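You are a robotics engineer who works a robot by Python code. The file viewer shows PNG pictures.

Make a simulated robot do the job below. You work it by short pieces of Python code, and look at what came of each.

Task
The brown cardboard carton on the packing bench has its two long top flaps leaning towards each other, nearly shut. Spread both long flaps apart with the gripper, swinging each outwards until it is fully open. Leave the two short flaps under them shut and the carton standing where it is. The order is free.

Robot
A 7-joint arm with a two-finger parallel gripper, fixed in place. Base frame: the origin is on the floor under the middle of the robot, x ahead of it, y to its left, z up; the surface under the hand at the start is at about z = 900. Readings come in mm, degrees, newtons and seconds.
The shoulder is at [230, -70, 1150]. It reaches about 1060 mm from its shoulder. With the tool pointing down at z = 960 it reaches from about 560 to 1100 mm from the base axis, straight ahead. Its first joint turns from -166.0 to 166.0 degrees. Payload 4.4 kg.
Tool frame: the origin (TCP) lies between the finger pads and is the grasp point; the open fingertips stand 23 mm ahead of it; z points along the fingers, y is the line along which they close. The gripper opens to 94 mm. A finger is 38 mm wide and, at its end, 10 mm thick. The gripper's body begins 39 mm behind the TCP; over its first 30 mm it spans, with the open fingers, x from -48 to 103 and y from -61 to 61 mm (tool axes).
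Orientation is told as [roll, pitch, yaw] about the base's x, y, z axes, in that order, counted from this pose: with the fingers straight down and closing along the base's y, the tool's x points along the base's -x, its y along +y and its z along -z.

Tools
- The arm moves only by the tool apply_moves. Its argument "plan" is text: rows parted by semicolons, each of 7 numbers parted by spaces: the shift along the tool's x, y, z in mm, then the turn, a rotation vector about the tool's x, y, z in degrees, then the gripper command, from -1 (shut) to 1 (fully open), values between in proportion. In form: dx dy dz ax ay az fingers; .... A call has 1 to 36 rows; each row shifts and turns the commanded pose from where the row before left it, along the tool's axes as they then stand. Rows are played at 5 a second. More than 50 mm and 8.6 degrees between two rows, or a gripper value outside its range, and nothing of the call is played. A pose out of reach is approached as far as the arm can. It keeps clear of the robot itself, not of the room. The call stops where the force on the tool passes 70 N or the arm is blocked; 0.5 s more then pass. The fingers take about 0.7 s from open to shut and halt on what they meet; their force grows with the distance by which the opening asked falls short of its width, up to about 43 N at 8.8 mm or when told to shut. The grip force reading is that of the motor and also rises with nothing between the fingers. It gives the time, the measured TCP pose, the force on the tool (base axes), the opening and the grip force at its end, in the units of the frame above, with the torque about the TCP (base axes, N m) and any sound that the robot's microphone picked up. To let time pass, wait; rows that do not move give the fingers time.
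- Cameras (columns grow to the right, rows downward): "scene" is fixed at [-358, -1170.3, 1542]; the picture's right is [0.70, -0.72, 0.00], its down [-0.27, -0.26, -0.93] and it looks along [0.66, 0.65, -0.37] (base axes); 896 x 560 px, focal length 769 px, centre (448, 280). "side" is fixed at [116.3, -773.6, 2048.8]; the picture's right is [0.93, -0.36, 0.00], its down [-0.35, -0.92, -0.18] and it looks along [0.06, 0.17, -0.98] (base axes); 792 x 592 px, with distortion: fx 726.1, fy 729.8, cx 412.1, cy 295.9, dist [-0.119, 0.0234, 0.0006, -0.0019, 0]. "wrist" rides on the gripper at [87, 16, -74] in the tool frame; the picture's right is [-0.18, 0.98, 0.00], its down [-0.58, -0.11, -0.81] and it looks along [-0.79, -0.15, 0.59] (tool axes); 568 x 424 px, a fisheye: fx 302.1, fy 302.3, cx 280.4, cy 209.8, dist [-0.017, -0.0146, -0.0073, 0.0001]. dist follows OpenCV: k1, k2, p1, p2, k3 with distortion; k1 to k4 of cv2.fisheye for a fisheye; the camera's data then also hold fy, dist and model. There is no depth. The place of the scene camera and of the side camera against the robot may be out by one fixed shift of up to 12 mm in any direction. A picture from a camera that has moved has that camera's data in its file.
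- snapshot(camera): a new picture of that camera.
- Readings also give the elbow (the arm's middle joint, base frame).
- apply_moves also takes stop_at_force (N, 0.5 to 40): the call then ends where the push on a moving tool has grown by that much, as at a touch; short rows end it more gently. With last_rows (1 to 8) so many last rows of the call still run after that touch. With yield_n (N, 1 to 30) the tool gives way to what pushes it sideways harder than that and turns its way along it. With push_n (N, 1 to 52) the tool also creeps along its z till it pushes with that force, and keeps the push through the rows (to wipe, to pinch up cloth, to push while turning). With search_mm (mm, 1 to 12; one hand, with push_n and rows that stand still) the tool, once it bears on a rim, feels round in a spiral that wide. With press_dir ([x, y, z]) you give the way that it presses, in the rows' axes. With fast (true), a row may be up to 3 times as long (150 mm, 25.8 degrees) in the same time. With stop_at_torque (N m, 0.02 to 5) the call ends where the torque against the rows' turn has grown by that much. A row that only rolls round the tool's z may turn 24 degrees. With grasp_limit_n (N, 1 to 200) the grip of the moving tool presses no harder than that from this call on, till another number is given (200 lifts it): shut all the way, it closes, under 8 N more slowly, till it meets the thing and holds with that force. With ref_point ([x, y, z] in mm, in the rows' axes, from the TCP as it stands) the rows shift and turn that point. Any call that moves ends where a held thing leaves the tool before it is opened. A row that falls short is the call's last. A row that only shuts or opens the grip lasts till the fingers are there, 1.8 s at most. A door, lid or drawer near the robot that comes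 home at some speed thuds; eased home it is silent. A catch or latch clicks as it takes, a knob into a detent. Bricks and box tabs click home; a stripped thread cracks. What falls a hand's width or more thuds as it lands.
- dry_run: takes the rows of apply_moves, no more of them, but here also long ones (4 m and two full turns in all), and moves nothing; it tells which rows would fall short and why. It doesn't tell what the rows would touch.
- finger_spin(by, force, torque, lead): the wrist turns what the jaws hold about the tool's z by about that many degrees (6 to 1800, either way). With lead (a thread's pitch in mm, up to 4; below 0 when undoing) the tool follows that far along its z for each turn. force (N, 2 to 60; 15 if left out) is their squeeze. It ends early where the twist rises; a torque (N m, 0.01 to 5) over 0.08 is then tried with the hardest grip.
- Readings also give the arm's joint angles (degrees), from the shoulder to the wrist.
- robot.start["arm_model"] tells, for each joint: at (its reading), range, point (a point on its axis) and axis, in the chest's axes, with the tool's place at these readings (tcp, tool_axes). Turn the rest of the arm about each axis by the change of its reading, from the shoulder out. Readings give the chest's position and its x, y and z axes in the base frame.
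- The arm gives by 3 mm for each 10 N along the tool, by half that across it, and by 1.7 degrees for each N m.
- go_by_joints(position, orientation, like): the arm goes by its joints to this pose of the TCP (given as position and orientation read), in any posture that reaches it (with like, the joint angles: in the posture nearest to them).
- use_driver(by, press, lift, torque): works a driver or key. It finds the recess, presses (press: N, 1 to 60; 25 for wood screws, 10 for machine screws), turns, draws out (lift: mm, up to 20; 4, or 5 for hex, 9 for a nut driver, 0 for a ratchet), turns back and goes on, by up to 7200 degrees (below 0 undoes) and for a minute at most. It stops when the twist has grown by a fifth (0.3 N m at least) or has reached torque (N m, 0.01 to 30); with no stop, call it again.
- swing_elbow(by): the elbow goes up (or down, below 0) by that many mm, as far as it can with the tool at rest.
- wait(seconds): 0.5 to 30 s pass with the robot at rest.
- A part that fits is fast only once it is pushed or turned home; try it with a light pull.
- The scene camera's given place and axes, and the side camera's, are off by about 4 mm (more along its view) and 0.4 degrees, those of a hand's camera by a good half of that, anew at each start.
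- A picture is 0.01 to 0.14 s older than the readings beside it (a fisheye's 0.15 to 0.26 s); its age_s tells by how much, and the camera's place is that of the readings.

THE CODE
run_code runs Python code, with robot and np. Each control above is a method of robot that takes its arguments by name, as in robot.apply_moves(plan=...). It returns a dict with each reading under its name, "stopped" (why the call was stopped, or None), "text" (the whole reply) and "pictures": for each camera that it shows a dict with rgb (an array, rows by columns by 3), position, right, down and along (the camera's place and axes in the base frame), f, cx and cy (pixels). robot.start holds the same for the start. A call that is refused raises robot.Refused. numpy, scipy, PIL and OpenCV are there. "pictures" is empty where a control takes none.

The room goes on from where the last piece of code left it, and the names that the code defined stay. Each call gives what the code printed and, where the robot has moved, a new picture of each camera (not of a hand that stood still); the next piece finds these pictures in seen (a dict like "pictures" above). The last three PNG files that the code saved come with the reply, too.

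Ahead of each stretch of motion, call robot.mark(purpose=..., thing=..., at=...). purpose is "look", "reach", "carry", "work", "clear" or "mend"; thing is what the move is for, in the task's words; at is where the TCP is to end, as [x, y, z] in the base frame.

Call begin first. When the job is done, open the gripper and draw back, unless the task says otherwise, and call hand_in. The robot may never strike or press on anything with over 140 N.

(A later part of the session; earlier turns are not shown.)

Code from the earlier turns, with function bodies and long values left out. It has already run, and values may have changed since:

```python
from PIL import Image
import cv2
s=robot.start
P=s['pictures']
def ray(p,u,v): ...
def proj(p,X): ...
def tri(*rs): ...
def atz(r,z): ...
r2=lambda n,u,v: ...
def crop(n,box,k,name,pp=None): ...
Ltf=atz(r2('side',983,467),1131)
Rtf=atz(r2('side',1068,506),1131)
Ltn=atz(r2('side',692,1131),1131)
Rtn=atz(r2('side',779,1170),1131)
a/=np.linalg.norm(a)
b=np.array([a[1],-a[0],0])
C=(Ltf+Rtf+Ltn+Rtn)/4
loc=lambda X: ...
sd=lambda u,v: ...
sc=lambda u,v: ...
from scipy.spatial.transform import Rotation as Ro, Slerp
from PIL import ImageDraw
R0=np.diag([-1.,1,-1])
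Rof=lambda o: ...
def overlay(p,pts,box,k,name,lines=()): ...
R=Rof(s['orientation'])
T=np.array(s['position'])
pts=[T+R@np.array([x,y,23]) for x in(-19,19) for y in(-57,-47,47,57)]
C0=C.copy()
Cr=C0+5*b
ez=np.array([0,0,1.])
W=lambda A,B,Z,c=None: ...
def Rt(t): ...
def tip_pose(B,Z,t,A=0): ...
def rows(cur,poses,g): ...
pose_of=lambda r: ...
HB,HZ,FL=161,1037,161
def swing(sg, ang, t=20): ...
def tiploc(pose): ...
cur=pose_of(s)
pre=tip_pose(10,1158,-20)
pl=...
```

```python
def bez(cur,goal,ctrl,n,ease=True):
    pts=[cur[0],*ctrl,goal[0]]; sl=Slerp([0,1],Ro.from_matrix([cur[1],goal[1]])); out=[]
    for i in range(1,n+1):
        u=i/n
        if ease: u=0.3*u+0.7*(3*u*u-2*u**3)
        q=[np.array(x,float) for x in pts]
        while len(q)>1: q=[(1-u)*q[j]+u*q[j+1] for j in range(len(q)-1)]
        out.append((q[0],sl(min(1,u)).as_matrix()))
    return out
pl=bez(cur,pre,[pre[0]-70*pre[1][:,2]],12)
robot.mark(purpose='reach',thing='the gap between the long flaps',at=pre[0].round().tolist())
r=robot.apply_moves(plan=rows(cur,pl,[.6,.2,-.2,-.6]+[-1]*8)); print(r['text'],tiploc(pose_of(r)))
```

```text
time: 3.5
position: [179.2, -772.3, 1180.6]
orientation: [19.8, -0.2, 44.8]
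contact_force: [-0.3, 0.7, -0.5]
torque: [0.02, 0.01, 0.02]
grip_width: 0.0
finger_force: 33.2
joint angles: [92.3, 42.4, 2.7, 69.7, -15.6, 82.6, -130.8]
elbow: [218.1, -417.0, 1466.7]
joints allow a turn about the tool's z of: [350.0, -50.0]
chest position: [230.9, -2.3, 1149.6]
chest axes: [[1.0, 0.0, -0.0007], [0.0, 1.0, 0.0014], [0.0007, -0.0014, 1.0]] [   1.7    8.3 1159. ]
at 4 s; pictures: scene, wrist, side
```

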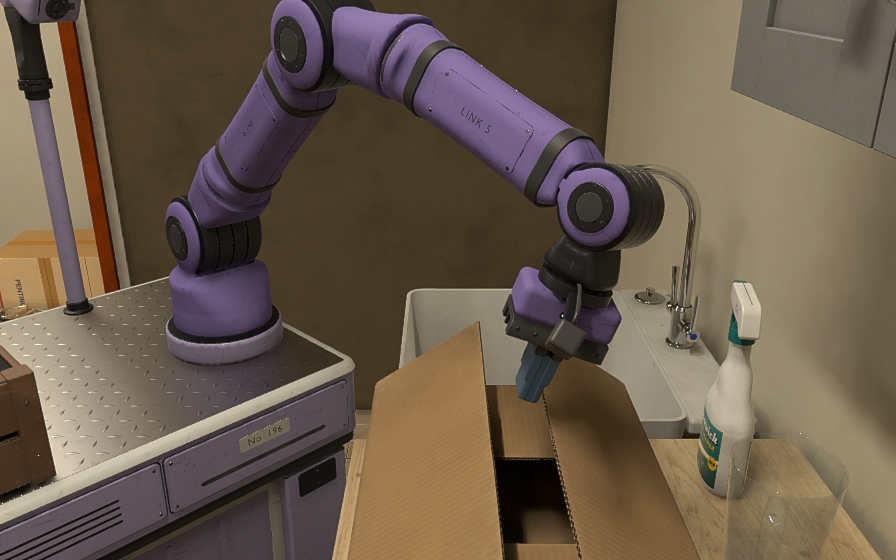

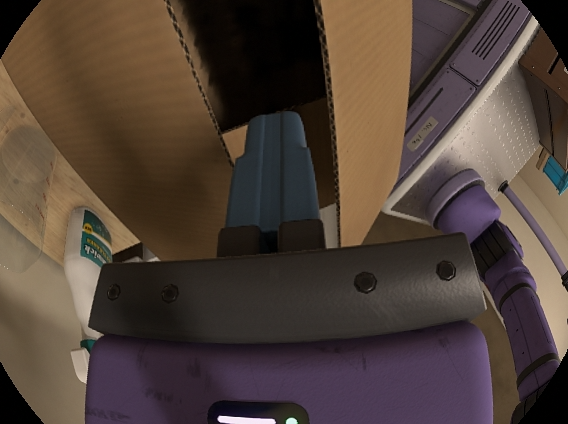

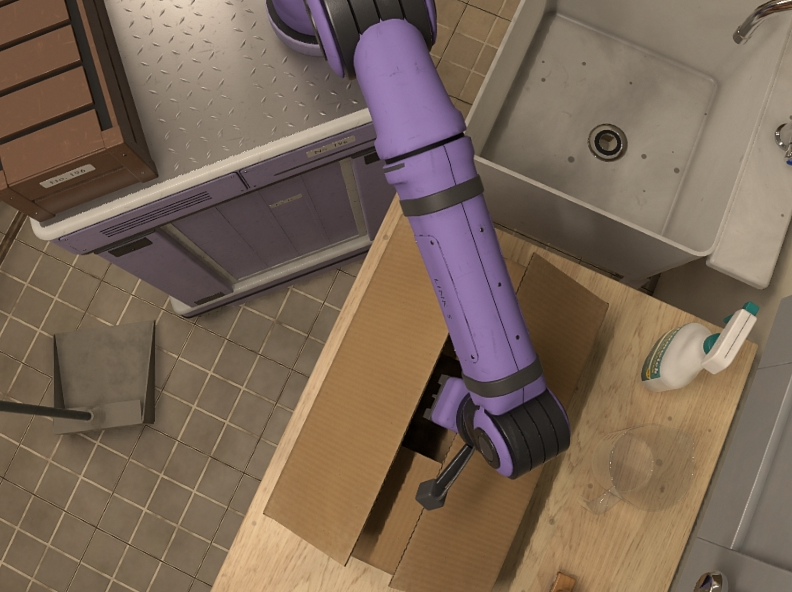

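```python
def edge(sg,ang,c=None,rad=FL):
    th=np.radians(ang); return [W(A,sg*(HB-rad*np.cos(th)),HZ+rad*np.sin(th),c) for A in np.linspace(-228,228,40)]
L=[edge(-1,35.6)[12:],edge(1,35.6)[12:],edge(-1,0,rad=0)[12:],edge(1,0,rad=0)[12:]]
overlay(seen['wrist'],[],(0,0,568,300),3,'a.png',L)
T,R=pose_of(r)
overlay(seen['scene'],[T+R@np.array([x,y,23])-5*b for x in(-19,19) for y in(-10,10)],(350,240,700,560),4,'b.png',[edge(-1,35.6,C0),edge(1,35.6,C0),edge(-1,0,C0,0),edge(1,0,C0,0)])
```

```text
at 4 s; pictures: a.png, b.png
```

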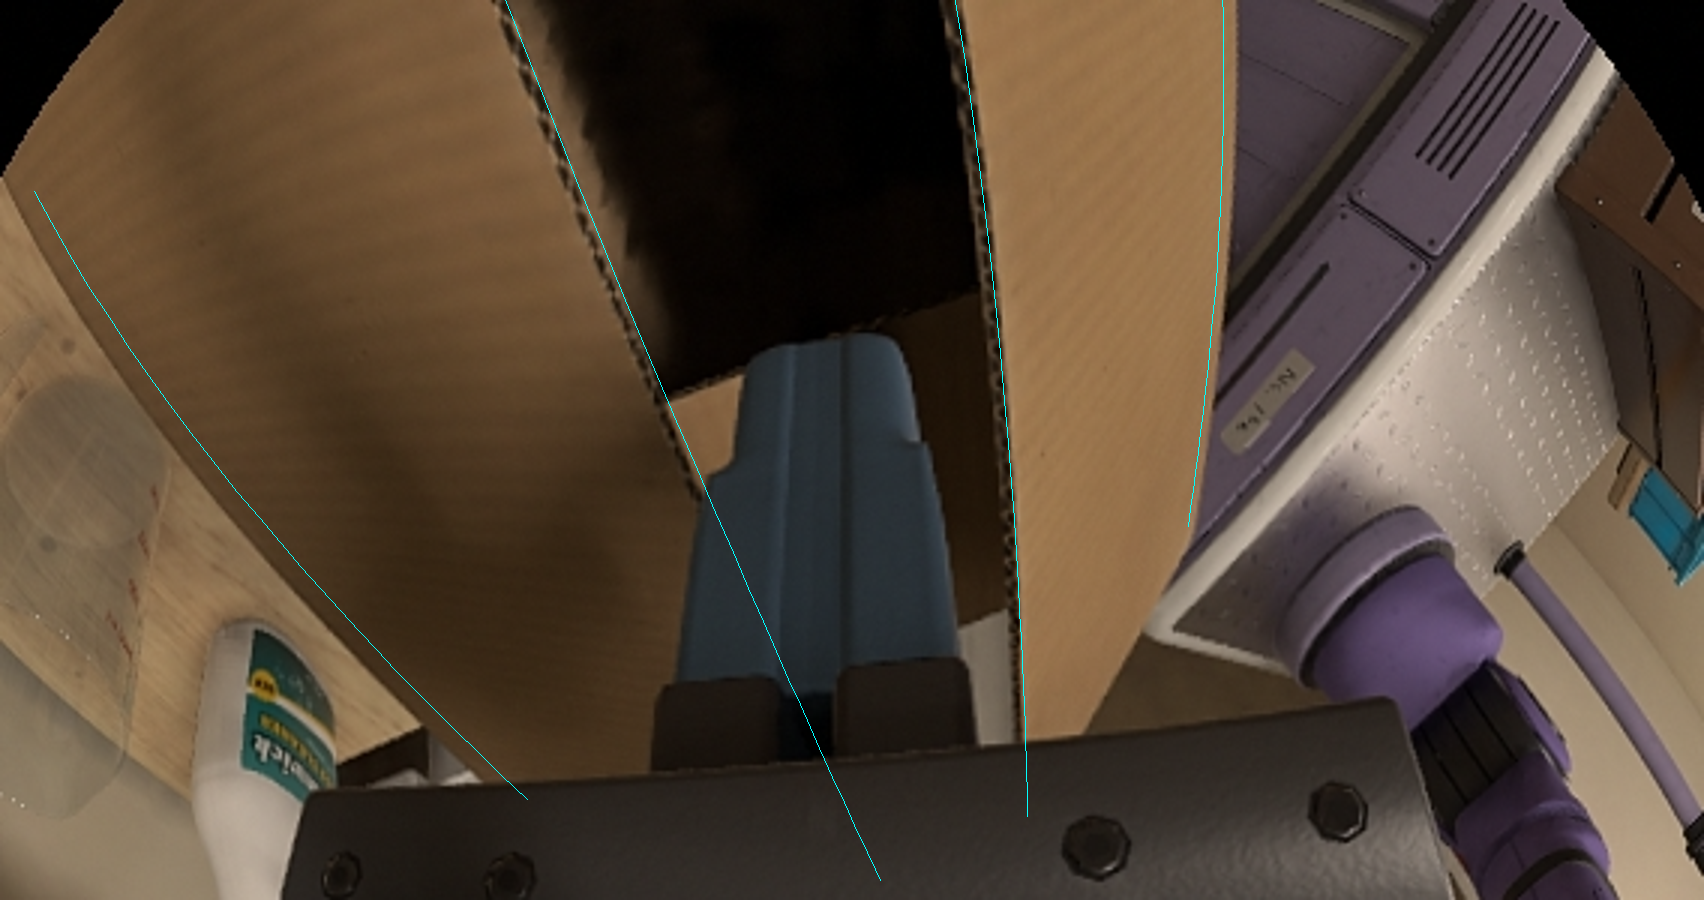

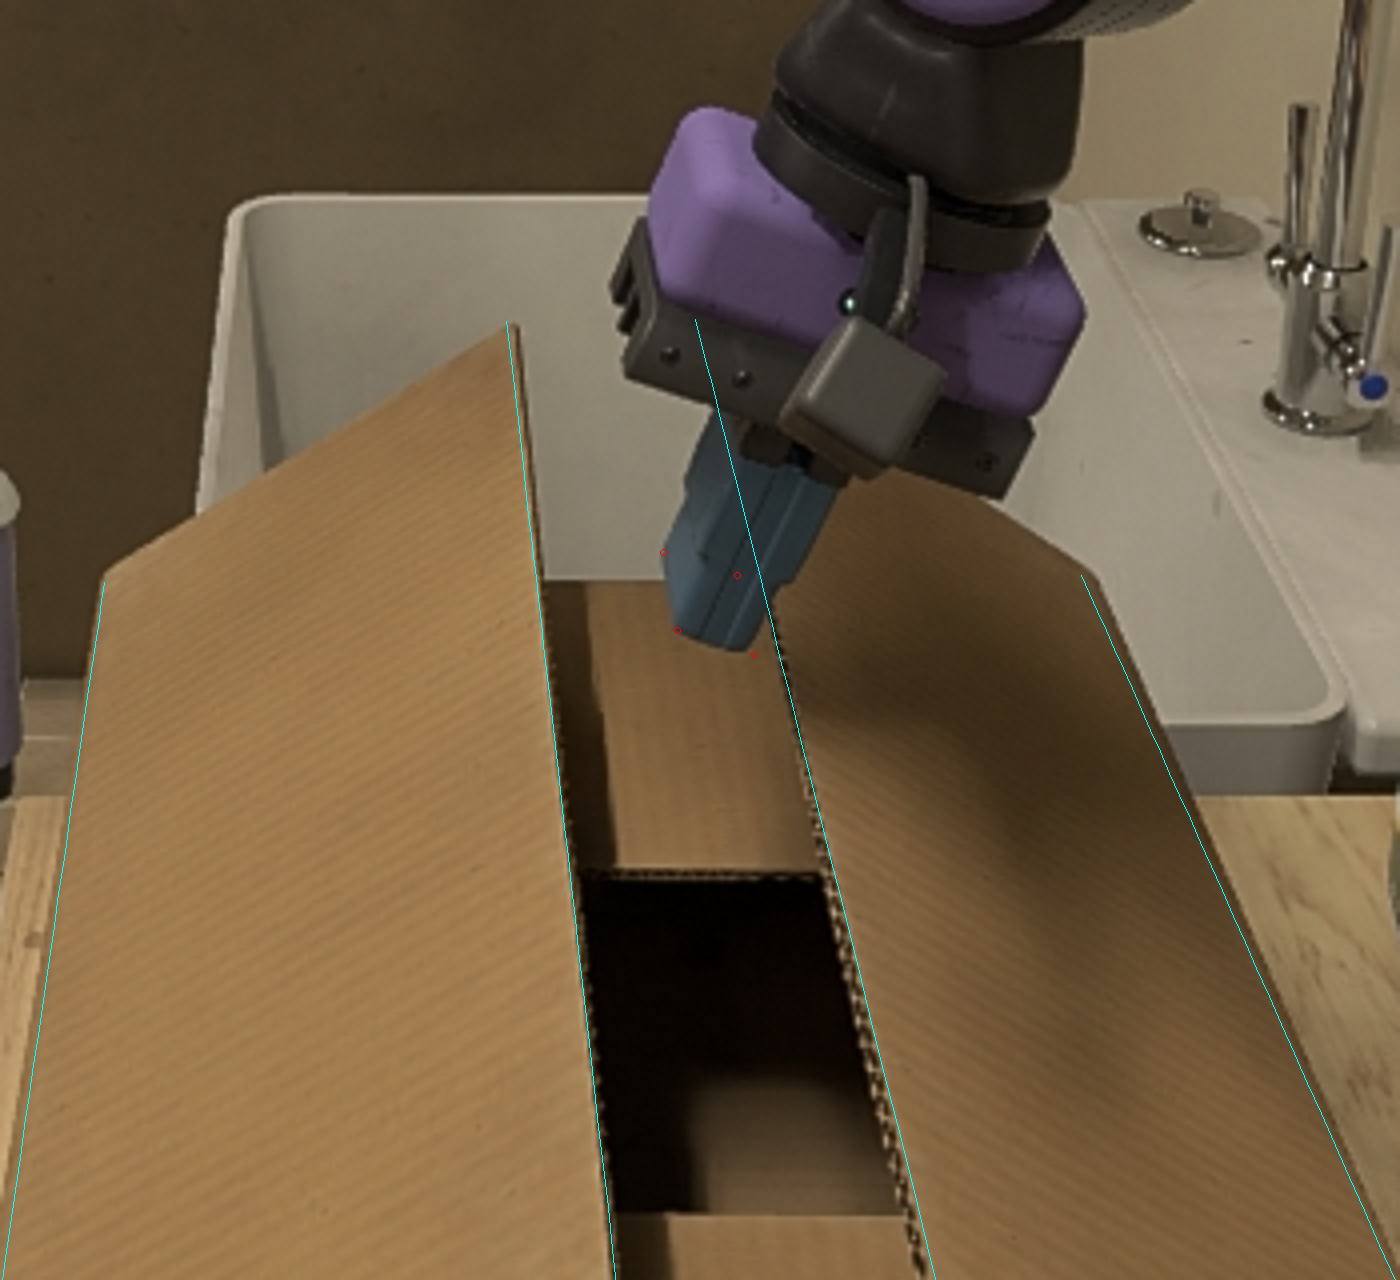

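```python
cur=pose_of(r)
pl=[tip_pose(4,1143,-20),tip_pose(-3,1124,-20),tip_pose(-10,1106,-20),tip_pose(-17,1093,-20),tip_pose(-26,1092,-20)]+[swing(-1,x) for x in (40,45,51,57,63,69,75,81,87,93,99)]
robot.mark(purpose='work',thing='long flap on the robot side',at=pl[-1][0].round().tolist())
r=robot.apply_moves(plan=rows(cur,pl,-1)); print(r['text'],tiploc(pose_of(r)))
F=np.array(r['contact_force']);print(F@a,F@b,F[2])
```

```text
time: 7.1
position: [50.9, -647.8, 1180.9]
orientation: [20.1, 0.1, 45.3]
contact_force: [0.1, 0.4, 0.3]
torque: [0.0, -0.02, 0.02]
grip_width: 0.0
finger_force: 33.5
joint angles: [102.1, 29.2, -0.5, 93.6, -17.9, 69.0, -139.6]
elbow: [174.4, -326.7, 1536.5]
joints allow a turn about the tool's z of: [360.0, -40.0]
chest position: [230.7, -2.0, 1149.7]
chest axes: [[1.0, 0.0001, -0.0006], [-0.0001, 1.0, 0.0012], [0.0006, -0.0012, 1.0]] [-9.0000e-01 -1.7060e+02  1.1593e+03]
0.3538987713789728 -0.2115553346442807 0.3
at 7 s; pictures: scene, wrist, side
```

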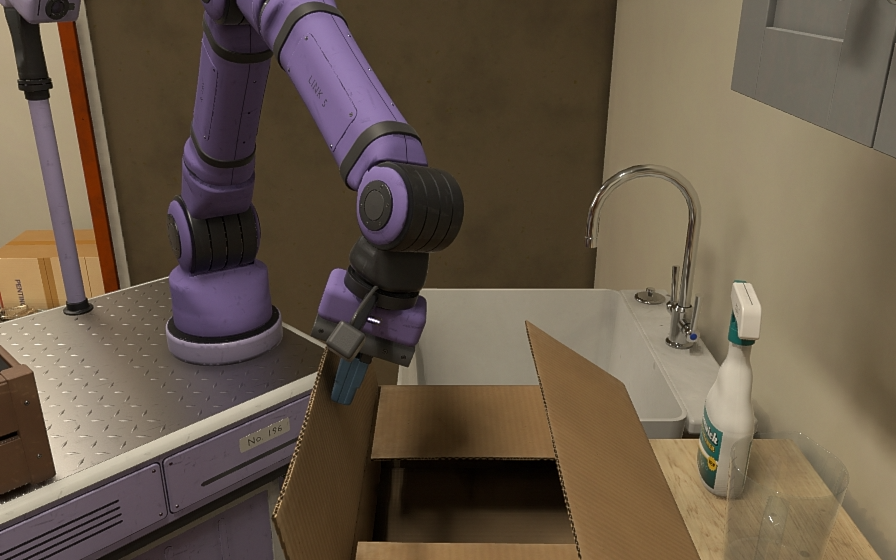

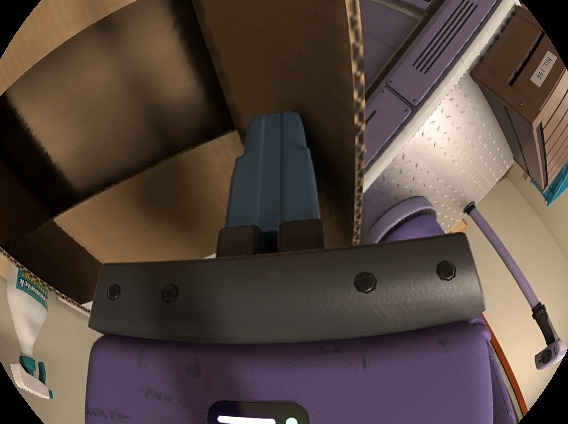

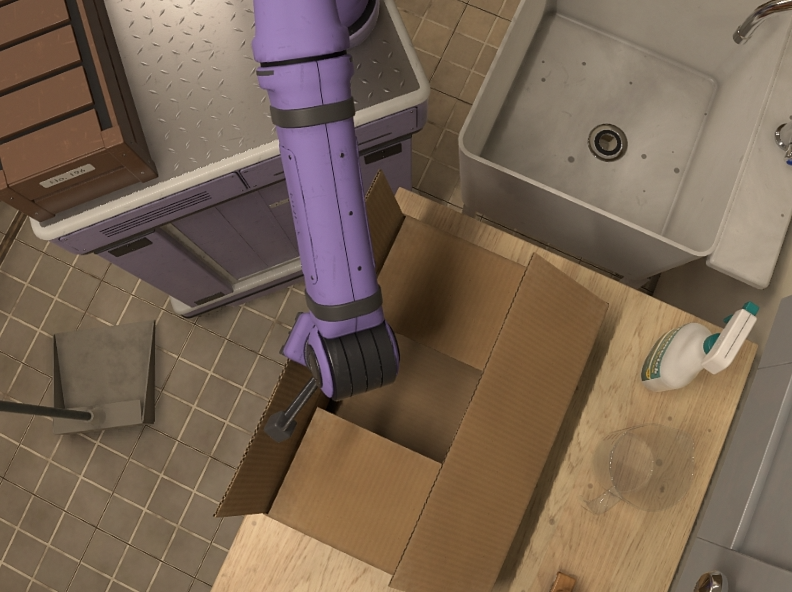

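```python
np.set_printoptions(suppress=True)
def on_a(p,u,v,A):
    o,d=ray(p,u,v); t=(A-(o-C0)@a)/(d@a); return loc(o+t*d)
def fit_ang(p,u,v,sg,A):
    best=min((np.linalg.norm(proj(p,W(A,sg*(HB-FL*np.cos(np.radians(x))),HZ+FL*np.sin(np.radians(x)),C0))[0]-[u,v]),x) for x in np.arange(0,260,.5)); return best
print(fit_ang(seen['side'],215,517,-1,-228),fit_ang(seen['side'],381,170,-1,228),fit_ang(seen['scene'],274,516,-1,-228))
X=tri(ray(seen['side'],428,97),ray(seen['scene'],353,366));print('deck corner',X,loc(X[0]))
X=tri(ray(seen['side'],119,129),ray(seen['scene'],30,368));print('crate corner',X,loc(X[0]))
print('flap corner when flat',W(230,-322,1037))
print('head rear',loc(tri(sd(935,372),sc(640,190))[0]),'head front-left',loc(tri(sd(1050,115),sc(532,95))[0]),'collar left',loc(tri(sd(893,262),sc(514,315))[0]))
crop('scene',(240,260,660,560),3,'a.png',seen)
overlay(seen['scene'],[W(230,HB-FL*np.cos(np.radians(x)),HZ+FL*np.sin(np.radians(x)),C0) for x in range(90,181,10)],(560,230,896,560),4,'b.png')
```

```text
(np.float64(0.8488825109415766), np.float64(99.5)) (np.float64(0.8242567281705622), np.float64(99.0)) (np.float64(0.5960051751968835), np.float64(101.0))
deck corner (array([ 329.5, -284.5,  944.7]), [0.7, 0.7]) [ 453.2 -216.9  944.7]
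crate corner (array([-124.5, -240.1, 1100.7]), [1.6, 1.6]) [ 164.1 -569.8 1100.7]
flap corner when flat [ 101.0258391  -371.86940804 1037.        ]
head rear [ 165.5  295.9 1172.8] head front-left [ 259.7  302.4 1165.1] collar left [ 210.   287.6 1110.5]
at 7 s; pictures: a.png, b.png
```

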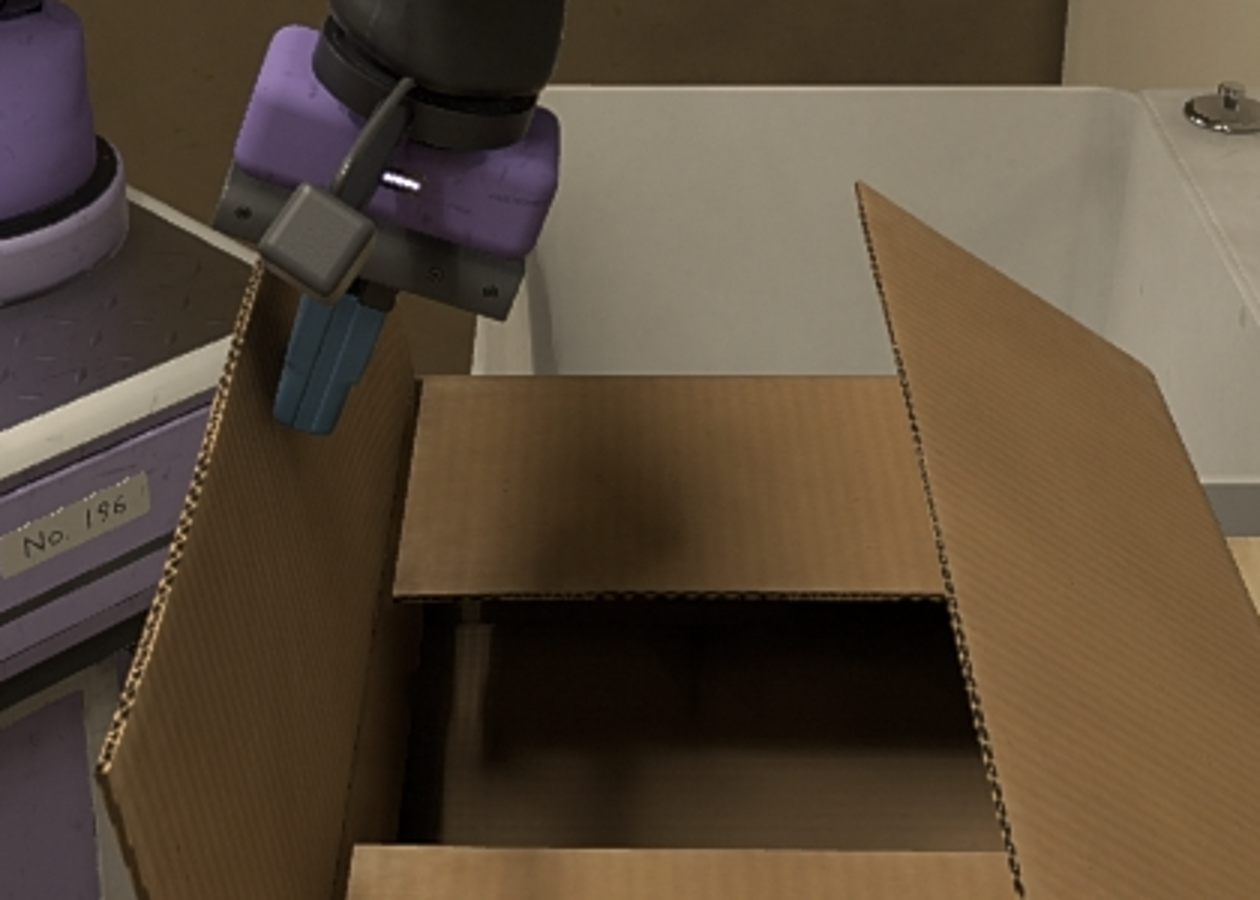

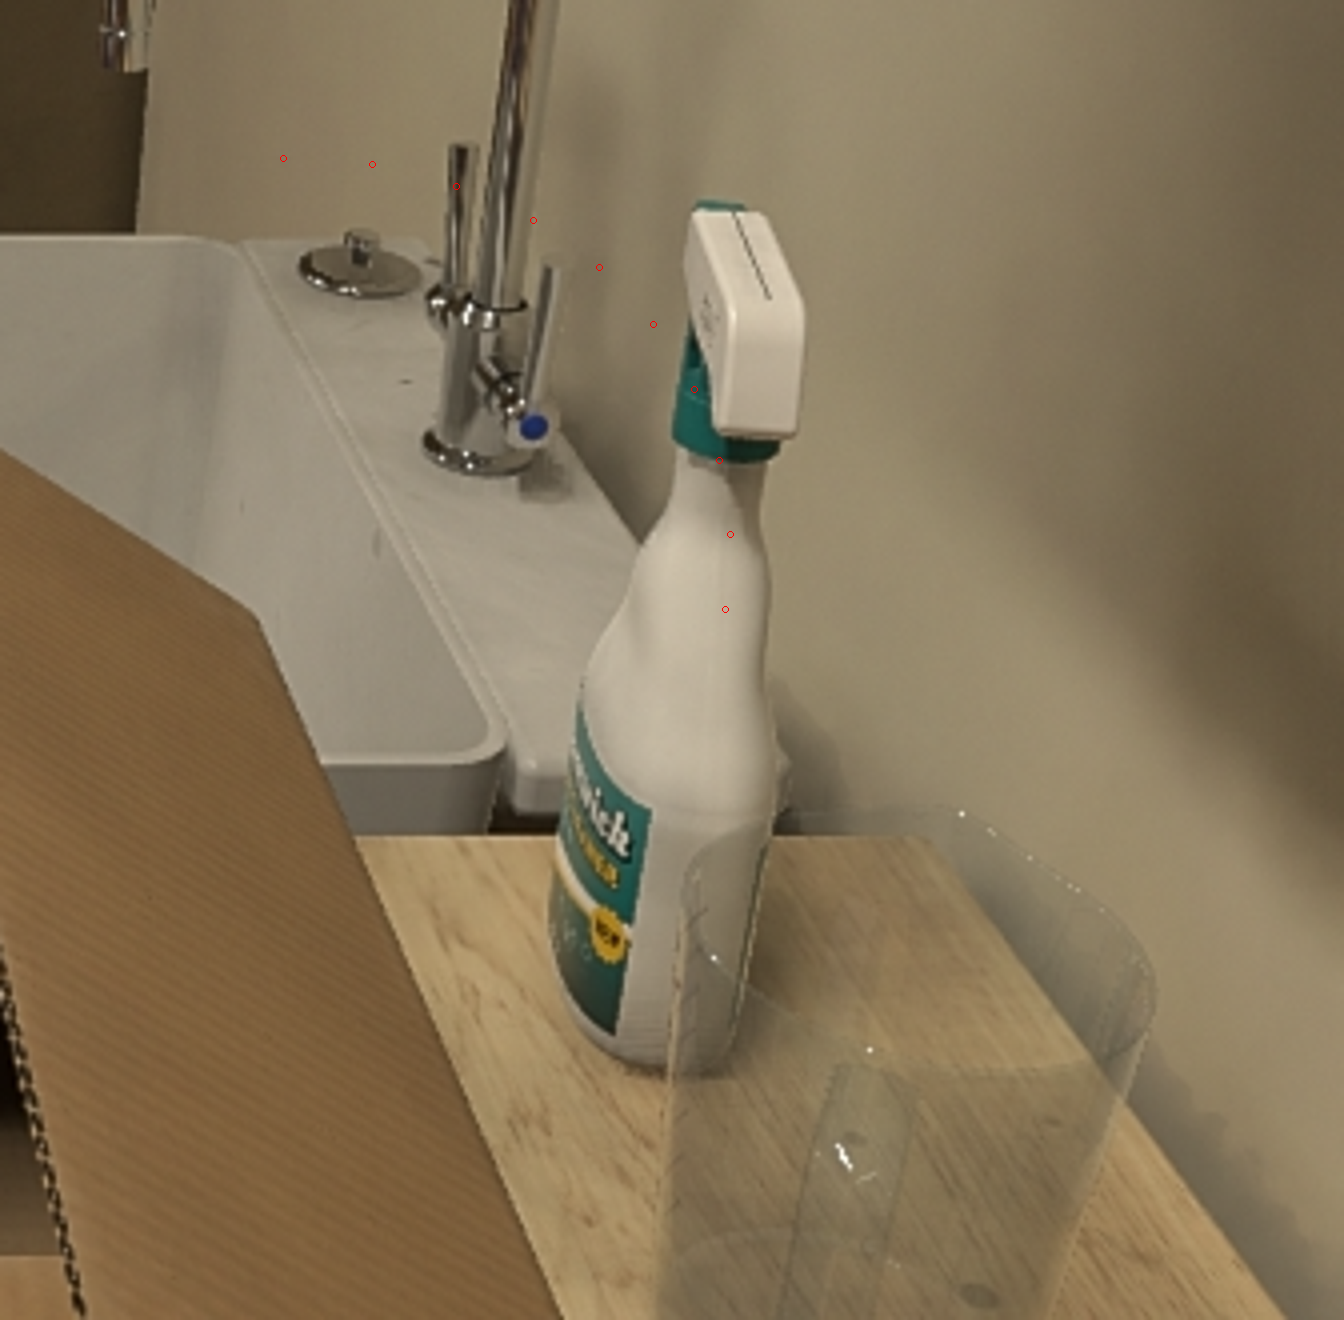

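```python
cur=pose_of(r)
pl=[swing(-1,x) for x in np.arange(101,130,2)]
robot.mark(purpose='work',thing='long flap on the robot side',at=pl[-1][0].round().tolist())
r=robot.apply_moves(plan=rows(cur,pl,-1),stop_at_force=1.5); print(r['text'],tiploc(pose_of(r)),r['stopped'])
F=np.array(r['contact_force']);print(F@a,F@b,F[2])
```

```text
time: 10.5
position: [8.3, -606.6, 1150.8]
orientation: [20.1, 0.0, 45.3]
contact_force: [-0.6, -0.5, -1.2]
torque: [0.02, 0.0, 0.0]
grip_width: 0.0
finger_force: 33.7
joint angles: [105.6, 27.8, -2.2, 100.6, -19.0, 62.3, -142.4]
elbow: [159.7, -312.9, 1544.4]
joints allow a turn about the tool's z of: [360.0, -40.0]
chest position: [230.7, -2.0, 1149.7]
chest axes: [[1.0, 0.0, -0.0006], [0.0, 1.0, 0.0012], [0.0006, -0.0012, 1.0]] [  -1.7 -229.9 1129.2] None
-0.7777011420055662 -0.07197870326171674 -1.2
at 11 s; pictures: scene, wrist, side
```

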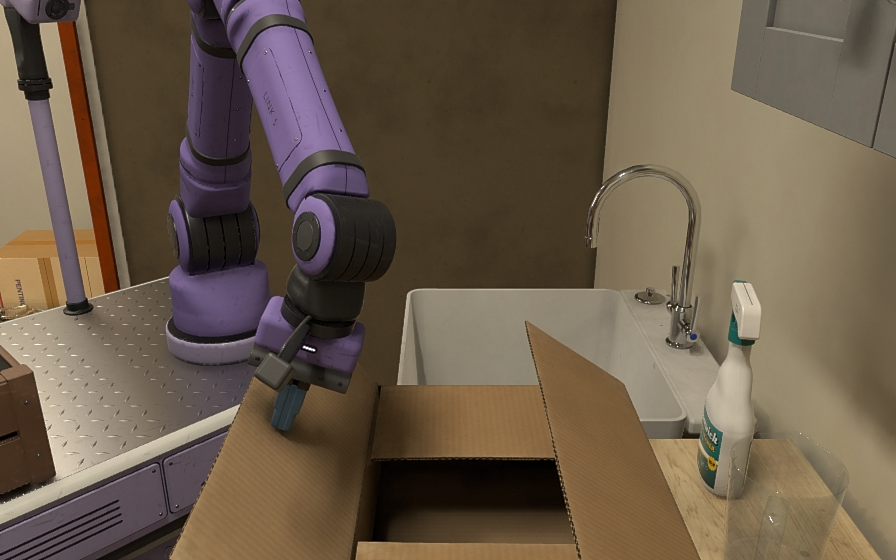

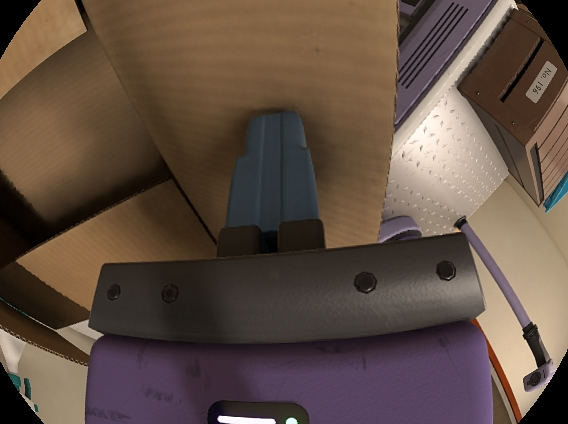

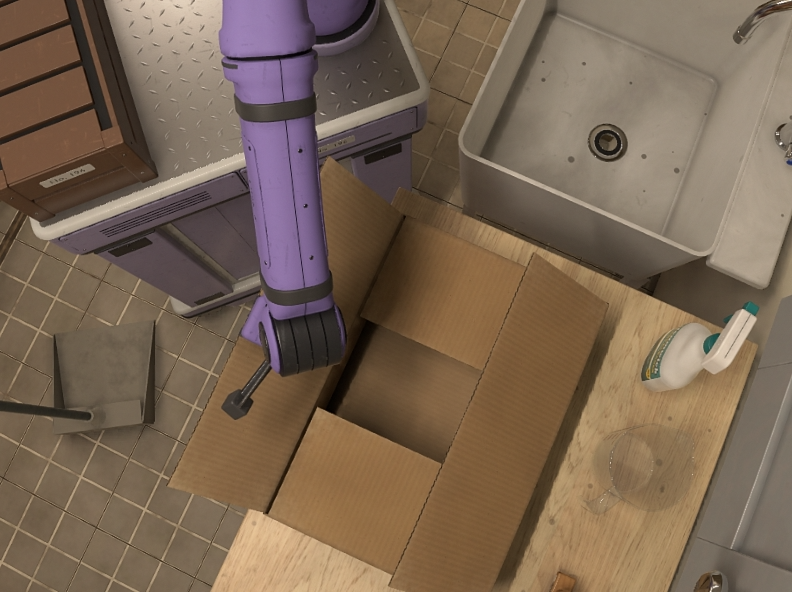

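```python
print(fit_ang(seen['side'],168,486,-1,-228),fit_ang(seen['side'],329,157,-1,228))
cur=pose_of(r)
pl=[swing(-1,x) for x in np.arange(131,162,2)]
robot.mark(purpose='work',thing='long flap on the robot side',at=pl[-1][0].round().tolist())
r=robot.apply_moves(plan=rows(cur,pl,-1),stop_at_force=1.5); print(r['text'],tiploc(pose_of(r)),r['stopped'])
F=np.array(r['contact_force']);print(F@a,F@b,F[2])
```

```text
(np.float64(0.18506258511864684), np.float64(129.5)) (np.float64(1.2990497711443858), np.float64(128.5))
time: 13.4
position: [-9.1, -584.0, 1119.8]
orientation: [20.2, 0.1, 44.8]
contact_force: [0.4, -0.1, -0.1]
torque: [-0.02, 0.04, 0.01]
grip_width: 0.0
finger_force: 33.6
joint angles: [107.0, 28.7, -3.3, 104.5, -19.9, 57.2, -142.5]
elbow: [151.0, -317.6, 1539.9]
joints allow a turn about the tool's z of: [360.0, -70.0]
chest position: [230.7, -2.0, 1149.7]
chest axes: [[1.0, 0.0, -0.0006], [0.0, 1.0, 0.0012], [0.0006, -0.0012, 1.0]]
stopped in row 12: the force on the tool changed by as much as was asked; the commanded pose now lies on the row's line, as far along as the tool got [   2.  -258.2 1098.2] stopped in row 12: the force on the tool changed by as much as was asked; the commanded pose now lies on the row's line, as far along as the tool got
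0.2115553346442807 0.3538987713789728 -0.1
at 13 s; pictures: scene, wrist, side
```

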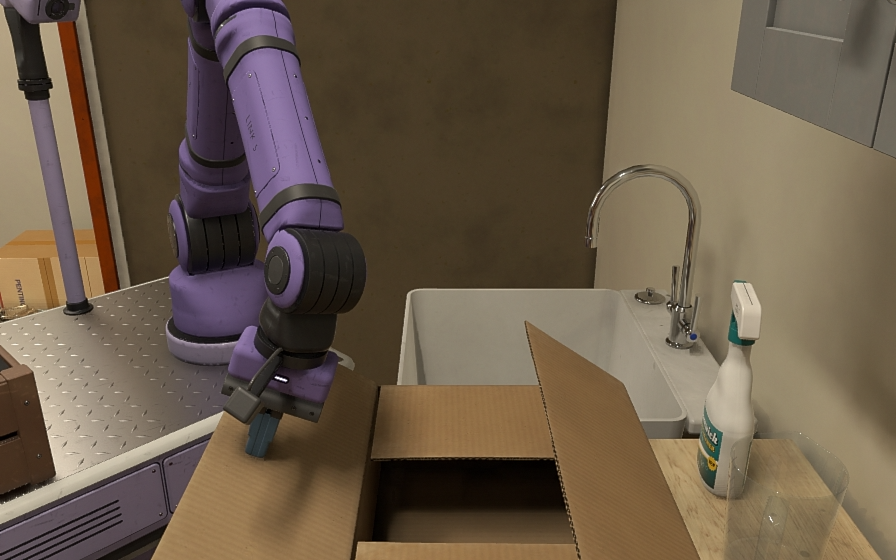

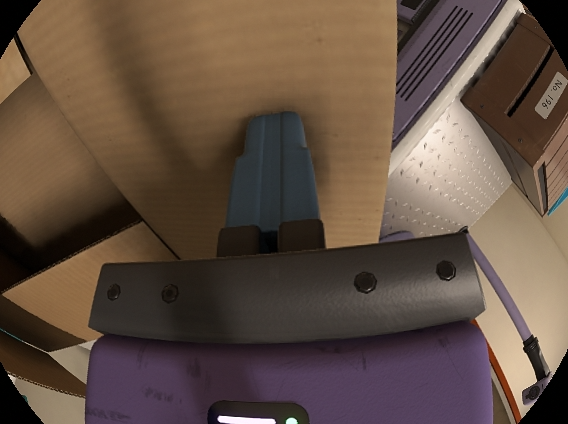

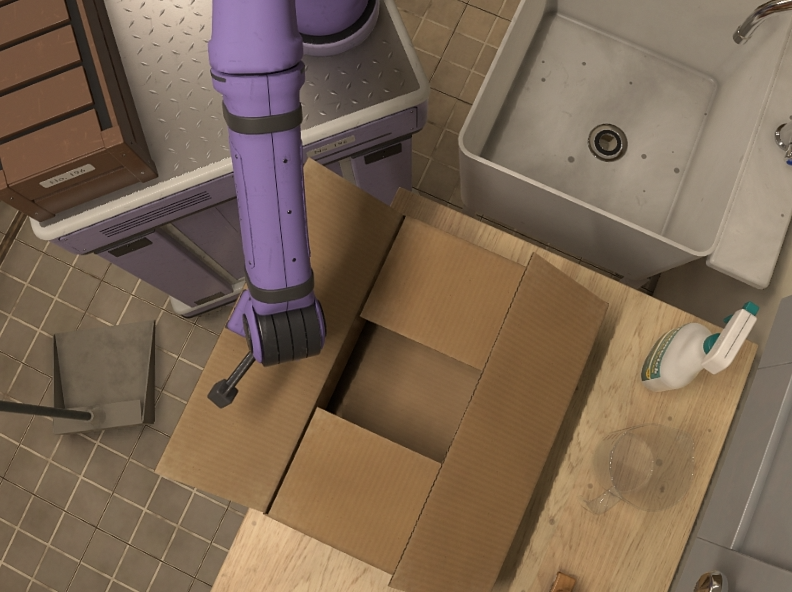

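```python
print(fit_ang(seen['side'],155,471,-1,-228),fit_ang(seen['side'],308,157,-1,228))
def shift(n,box,pp=None):
    g=lambda p:cv2.cvtColor(p[n]['rgb'],cv2.COLOR_RGB2GRAY)[box[1]:box[3],box[0]:box[2]].astype(np.float32)
    M=np.eye(2,3,dtype=np.float32)
    cc,M=cv2.findTransformECC(g(P),g(pp or seen),M,cv2.MOTION_TRANSLATION); return M[:,2].round(2),round(cc,3)
print(shift('scene',(510,305,570,360)),shift('scene',(600,365,645,410)),shift('side',(580,285,620,330)))
crop('wrist',(200,60,420,220),5,'a.png',seen);crop('scene',(180,380,400,540),5,'b.png',seen)
```

```text
(np.float64(1.0500117854783046), np.float64(148.5)) (np.float64(0.21875870887165452), np.float64(149.0))
(array([-0.59,  0.34], dtype=float32), 0.954) (array([-0.28,  0.07], dtype=float32), 0.987) (array([-0.23, -0.01], dtype=float32), 0.974)
at 13 s; pictures: a.png, b.png
```

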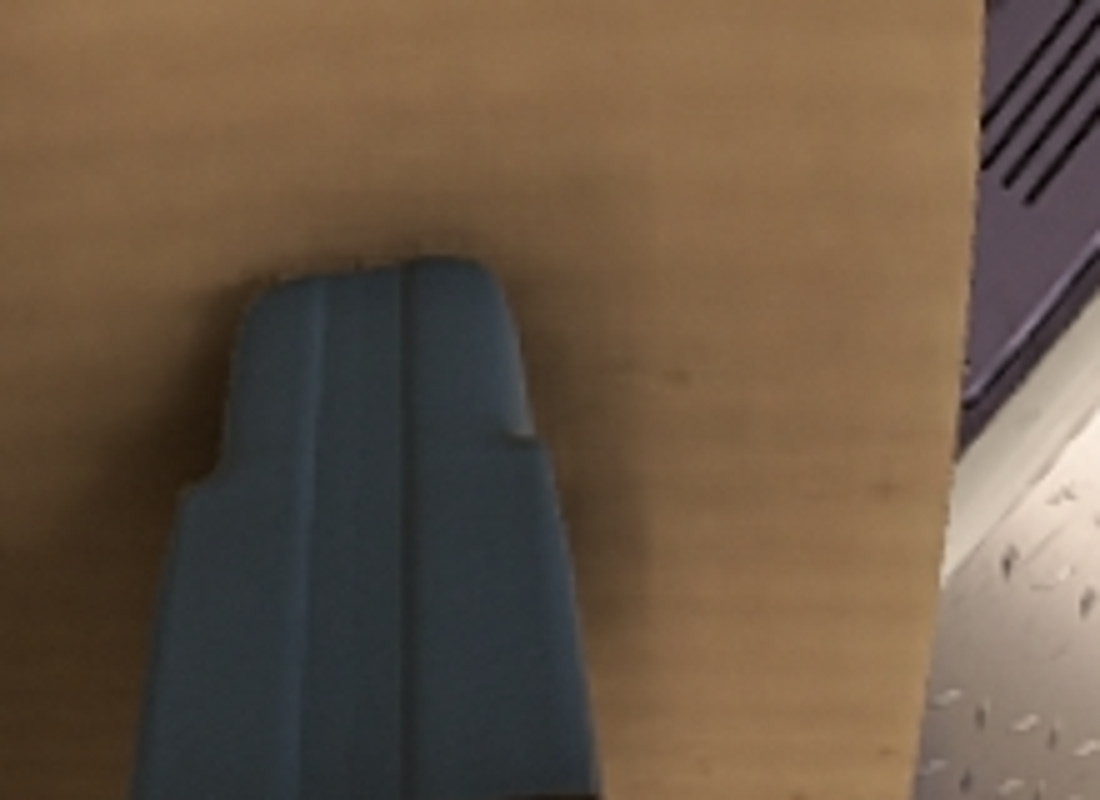

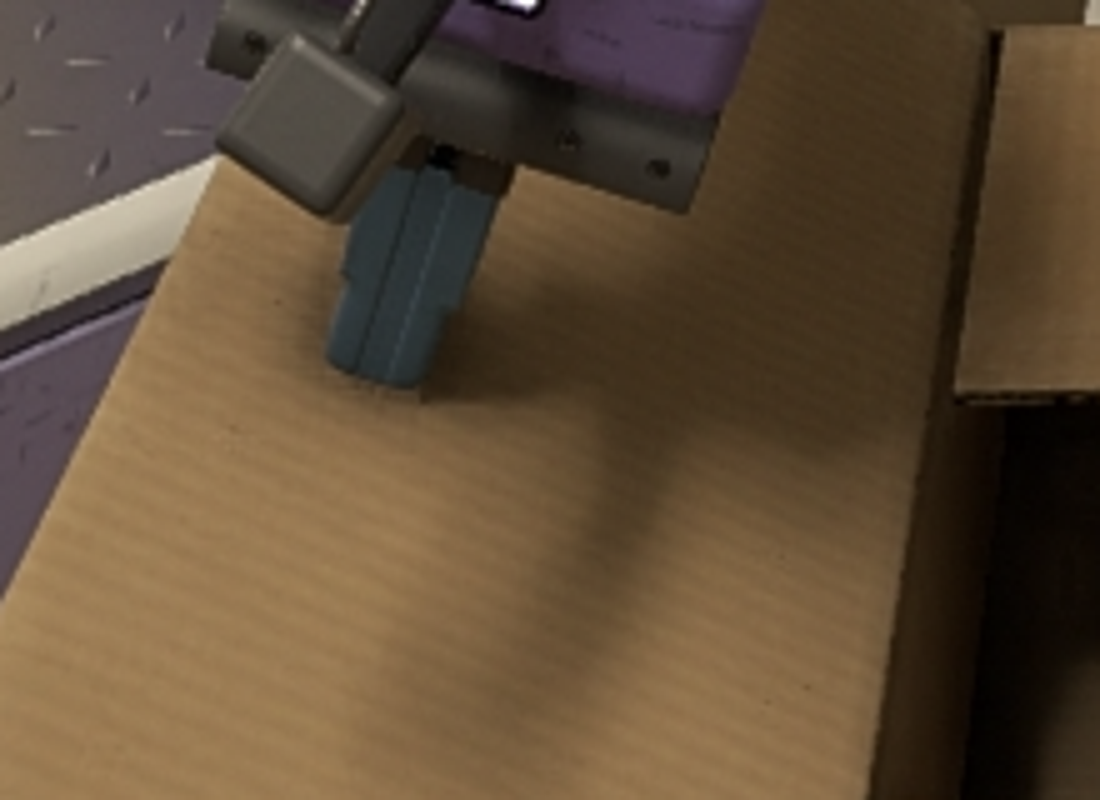

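```python
cur=pose_of(r)
pl=[swing(-1,x) for x in np.arange(150.5,158.1,1.5)]
robot.mark(purpose='work',thing='long flap on the robot side',at=pl[-1][0].round().tolist())
r=robot.apply_moves(plan=rows(cur,pl,-1),stop_at_force=2.2); print(r['text'],tiploc(pose_of(r)),r['stopped'])
F=np.array(r['contact_force']);print(F@a,F@b,F[2])
pp={n:robot.snapshot(camera=n)['pictures'][n] for n in('scene','side')}
print(shift('scene',(510,305,570,360),pp),shift('scene',(600,365,645,410),pp),shift('side',(580,285,620,330),pp))
```

```text
time: 14.3
position: [-11.0, -585.2, 1120.1]
orientation: [20.1, 0.0, 44.9]
contact_force: [0.4, -0.7, 0.9]
torque: [0.01, 0.04, 0.02]
grip_width: 0.0
finger_force: 33.1
joint angles: [107.2, 28.7, -3.2, 104.4, -19.7, 57.2, -142.8]
elbow: [152.5, -318.5, 1539.9]
joints allow a turn about the tool's z of: [360.0, -70.0]
chest position: [230.7, -2.0, 1149.7]
chest axes: [[1.0, 0.0, -0.0006], [0.0, 1.0, 0.0011], [0.0006, -0.0011, 1.0]]
stopped in row 2: the force on the tool changed by as much as was asked; the commanded pose now lies on the row's line, as far along as the tool got [  -0.2 -258.6 1098.5] stopped in row 2: the force on the tool changed by as much as was asked; the commanded pose now lies on the row's line, as far along as the tool got
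-0.21339987154569942 0.7774705748928888 0.9
(array([-1.44,  0.67], dtype=float32), 0.912) (array([-0.78,  0.44], dtype=float32), 0.963) (array([-0.81, -0.22], dtype=float32), 0.95)
at 14 s; pictures: scene, wrist, side
```

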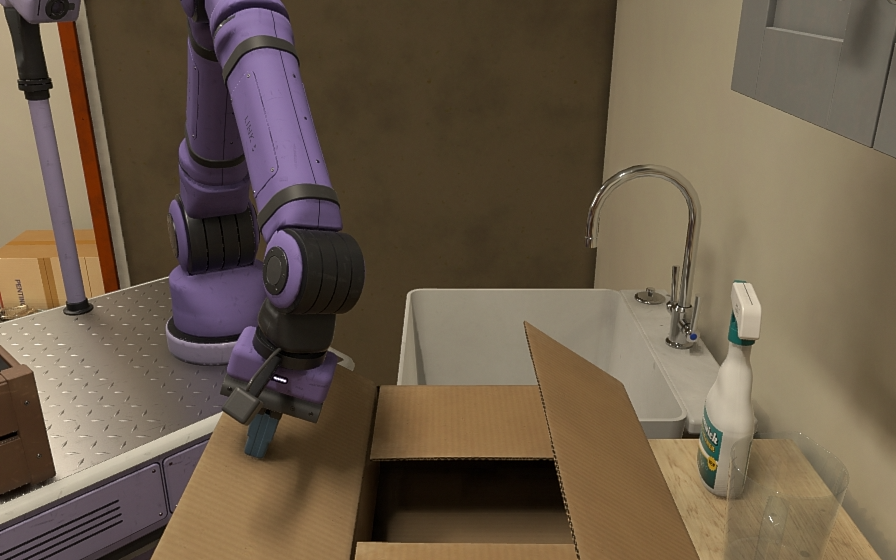

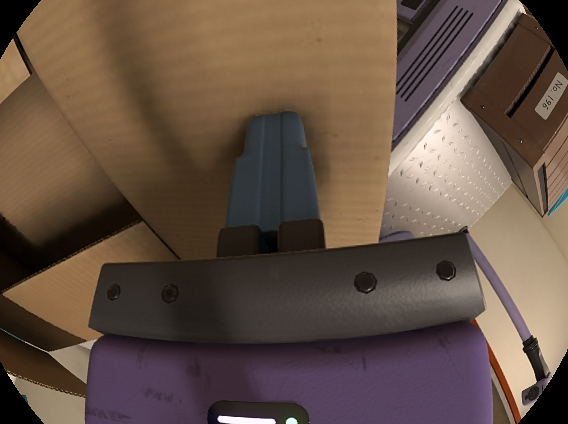

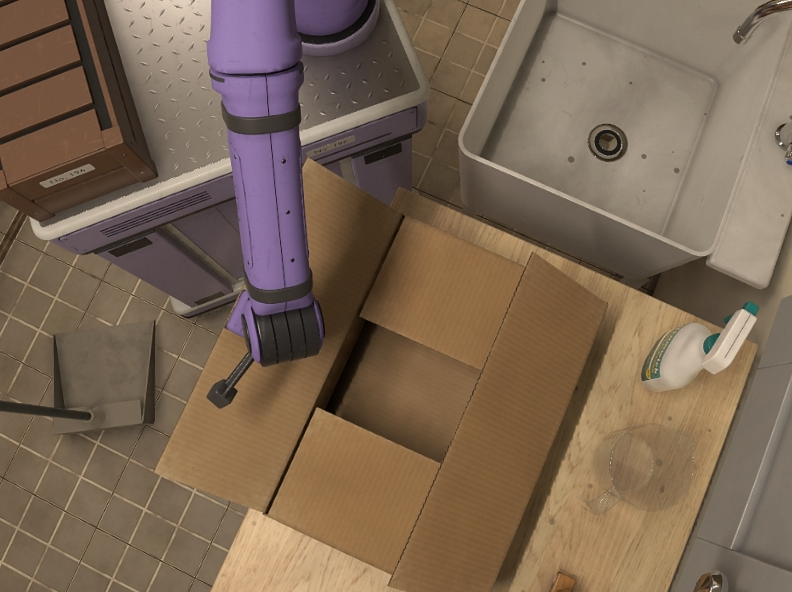

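```python
cur=pose_of(r)
goal=tip_pose(14,1090,20)
pl1=bez(cur,goal,[tip_pose(-225,1160,-10)[0],tip_pose(-70,1100,15)[0]],11)
pl2=[tip_pose(25,1092,20)]+[swing(1,x) for x in (40,45,51,57,63,69,75,81,87,93,99,105,111,117,122,126)]
print([tiploc(p).tolist() for p in pl1])
d=robot.dry_run(plan=rows(cur,pl1+pl2,-1))['text'];print(d)
if 'every row' in d:
    robot.mark(purpose='reach',thing='long flap on the wall side',at=pl1[-1][0].round().tolist())
    r=robot.apply_moves(plan=rows(cur,pl1,-1)); print(tiploc(pose_of(r)),r['contact_force'],r['stopped'])
    if not r['stopped'] and np.linalg.norm(np.array(r['position'])-goal[0])<6:
        robot.mark(purpose='work',thing='long flap on the wall side',at=pl2[-1][0].round().tolist())
        r=robot.apply_moves(plan=rows(pose_of(r),pl2,-1)); print(r['text'],tiploc(pose_of(r)))
```

```text
[[-0.1, -253.5, 1105.8], [-0.1, -242.2, 1115.0], [-0.1, -223.1, 1122.3], [-0.0, -195.7, 1125.2], [-0.0, -161.1, 1123.0], [-0.0, -122.3, 1116.8], [-0.0, -83.1, 1108.6], [-0.0, -47.5, 1100.7], [0.0, -18.5, 1094.8], [0.0, 2.3, 1091.4], [-0.0, 14.0, 1090.0]]
every row is in reach
[   1.6   13.1 1094. ] [-0.2, -0.4, -0.9] None
time: 20.6
position: [320.0, -917.1, 1154.0]
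orientation: [-19.9, 0.1, 45.1]
contact_force: [-0.3, 0.6, 1.0]
torque: [-0.02, -0.01, 0.0]
grip_width: 0.0
finger_force: 32.9
joint angles: [91.7, 52.7, 11.4, 54.5, 4.6, 58.0, -132.9]
elbow: [226.5, -467.7, 1399.8]
joints allow a turn about the tool's z of: [330.0, -50.0]
chest position: [230.9, -2.6, 1149.6]
chest axes: [[1.0, 0.0, -0.0008], [0.0, 1.0, 0.0016], [0.0008, -0.0016, 1.0]] [  -1.6  225.8 1132.4]
at 21 s; pictures: scene, wrist, side
```

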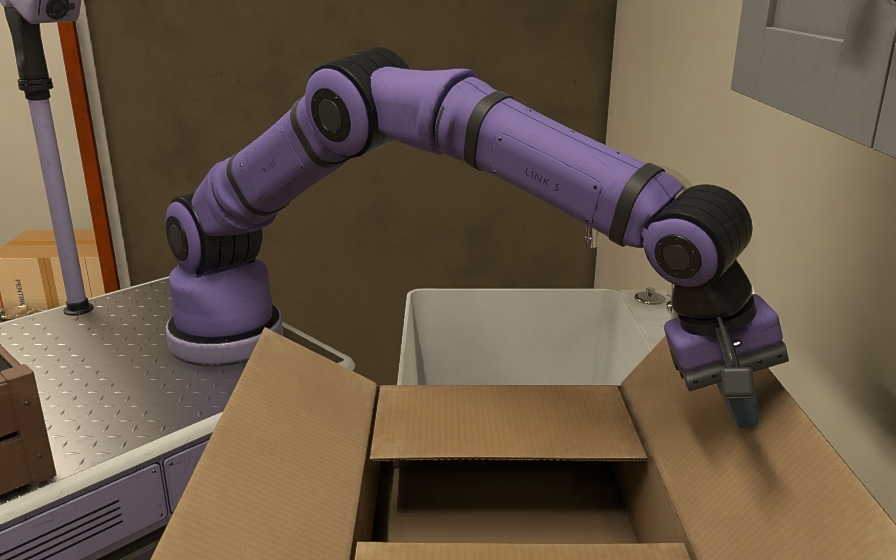

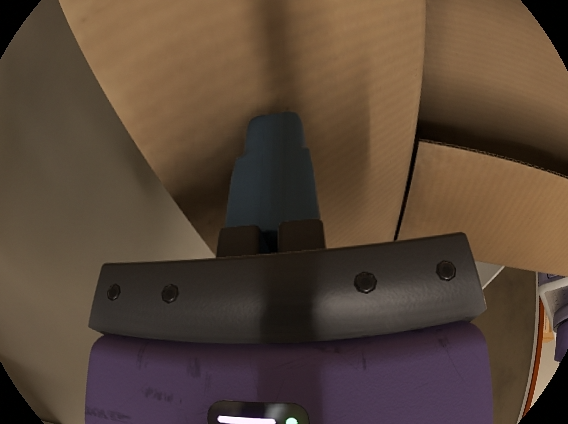

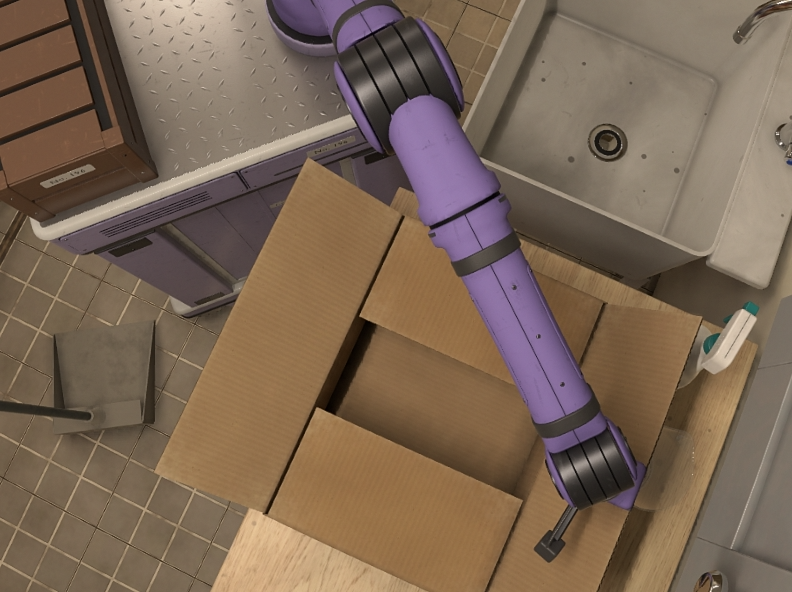

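```python
print(fit_ang(seen['side'],702,317,1,228))
sd=lambda u,v: ray(P['side'],480+u/4-.4,280+v/4-.4); sc=lambda u,v: ray(P['scene'],600+u/4-.4,260+v/4-.4)
for nm,x,y in [('rear-left-bottom',sd(888,340),sc(555,315)),('rear-left-top',sd(935,374),sc(568,188)),('seam rear',sd(981,310),sc(611,180)),('seam front',sd(1083,138),sc(574,92)),('front-left',sd(1052,115),sc(532,95)),('collar',sd(895,250),sc(513,310))]:
    X,e=tri(x,y);l=loc(X);print(nm,l,e,'r',np.hypot(l[1]-HB,l[2]-HZ).round(1),'ang',(180-np.degrees(np.arctan2(l[2]-HZ,l[1]-HB))).round(1))
overlay(seen['side'],[],(640,280,792,420),8,'a.png',[edge(1,x,C0) for x in(126,140,149)])
overlay(P['side'],[],(630,280,782,420),8,'b.png',[edge(1,x,C0) for x in(140,149)])
P1=dict(seen)
```

```text
(np.float64(0.41063696146214956), np.float64(125.5))
rear-left-bottom [ 181.9  288.7 1124.9] [0.0, 0.0] r 155.0 ang 145.5
rear-left-top [ 167.1  284.9 1174.6] [4.5, 4.5] r 185.2 ang 132.0
seam rear [ 192.6  301.8 1165. ] [2.0, 2.0] r 190.3 ang 137.7
seam front [ 256.4  313.6 1167.9] [2.3, 2.3] r 201.1 ang 139.4
front-left [ 260.1  302.1 1165.5] [1.8, 1.8] r 190.8 ang 137.7
collar [ 214.   287.1 1110.8] [1.7, 1.7] r 146.1 ang 149.7
at 21 s; pictures: a.png, b.png
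```

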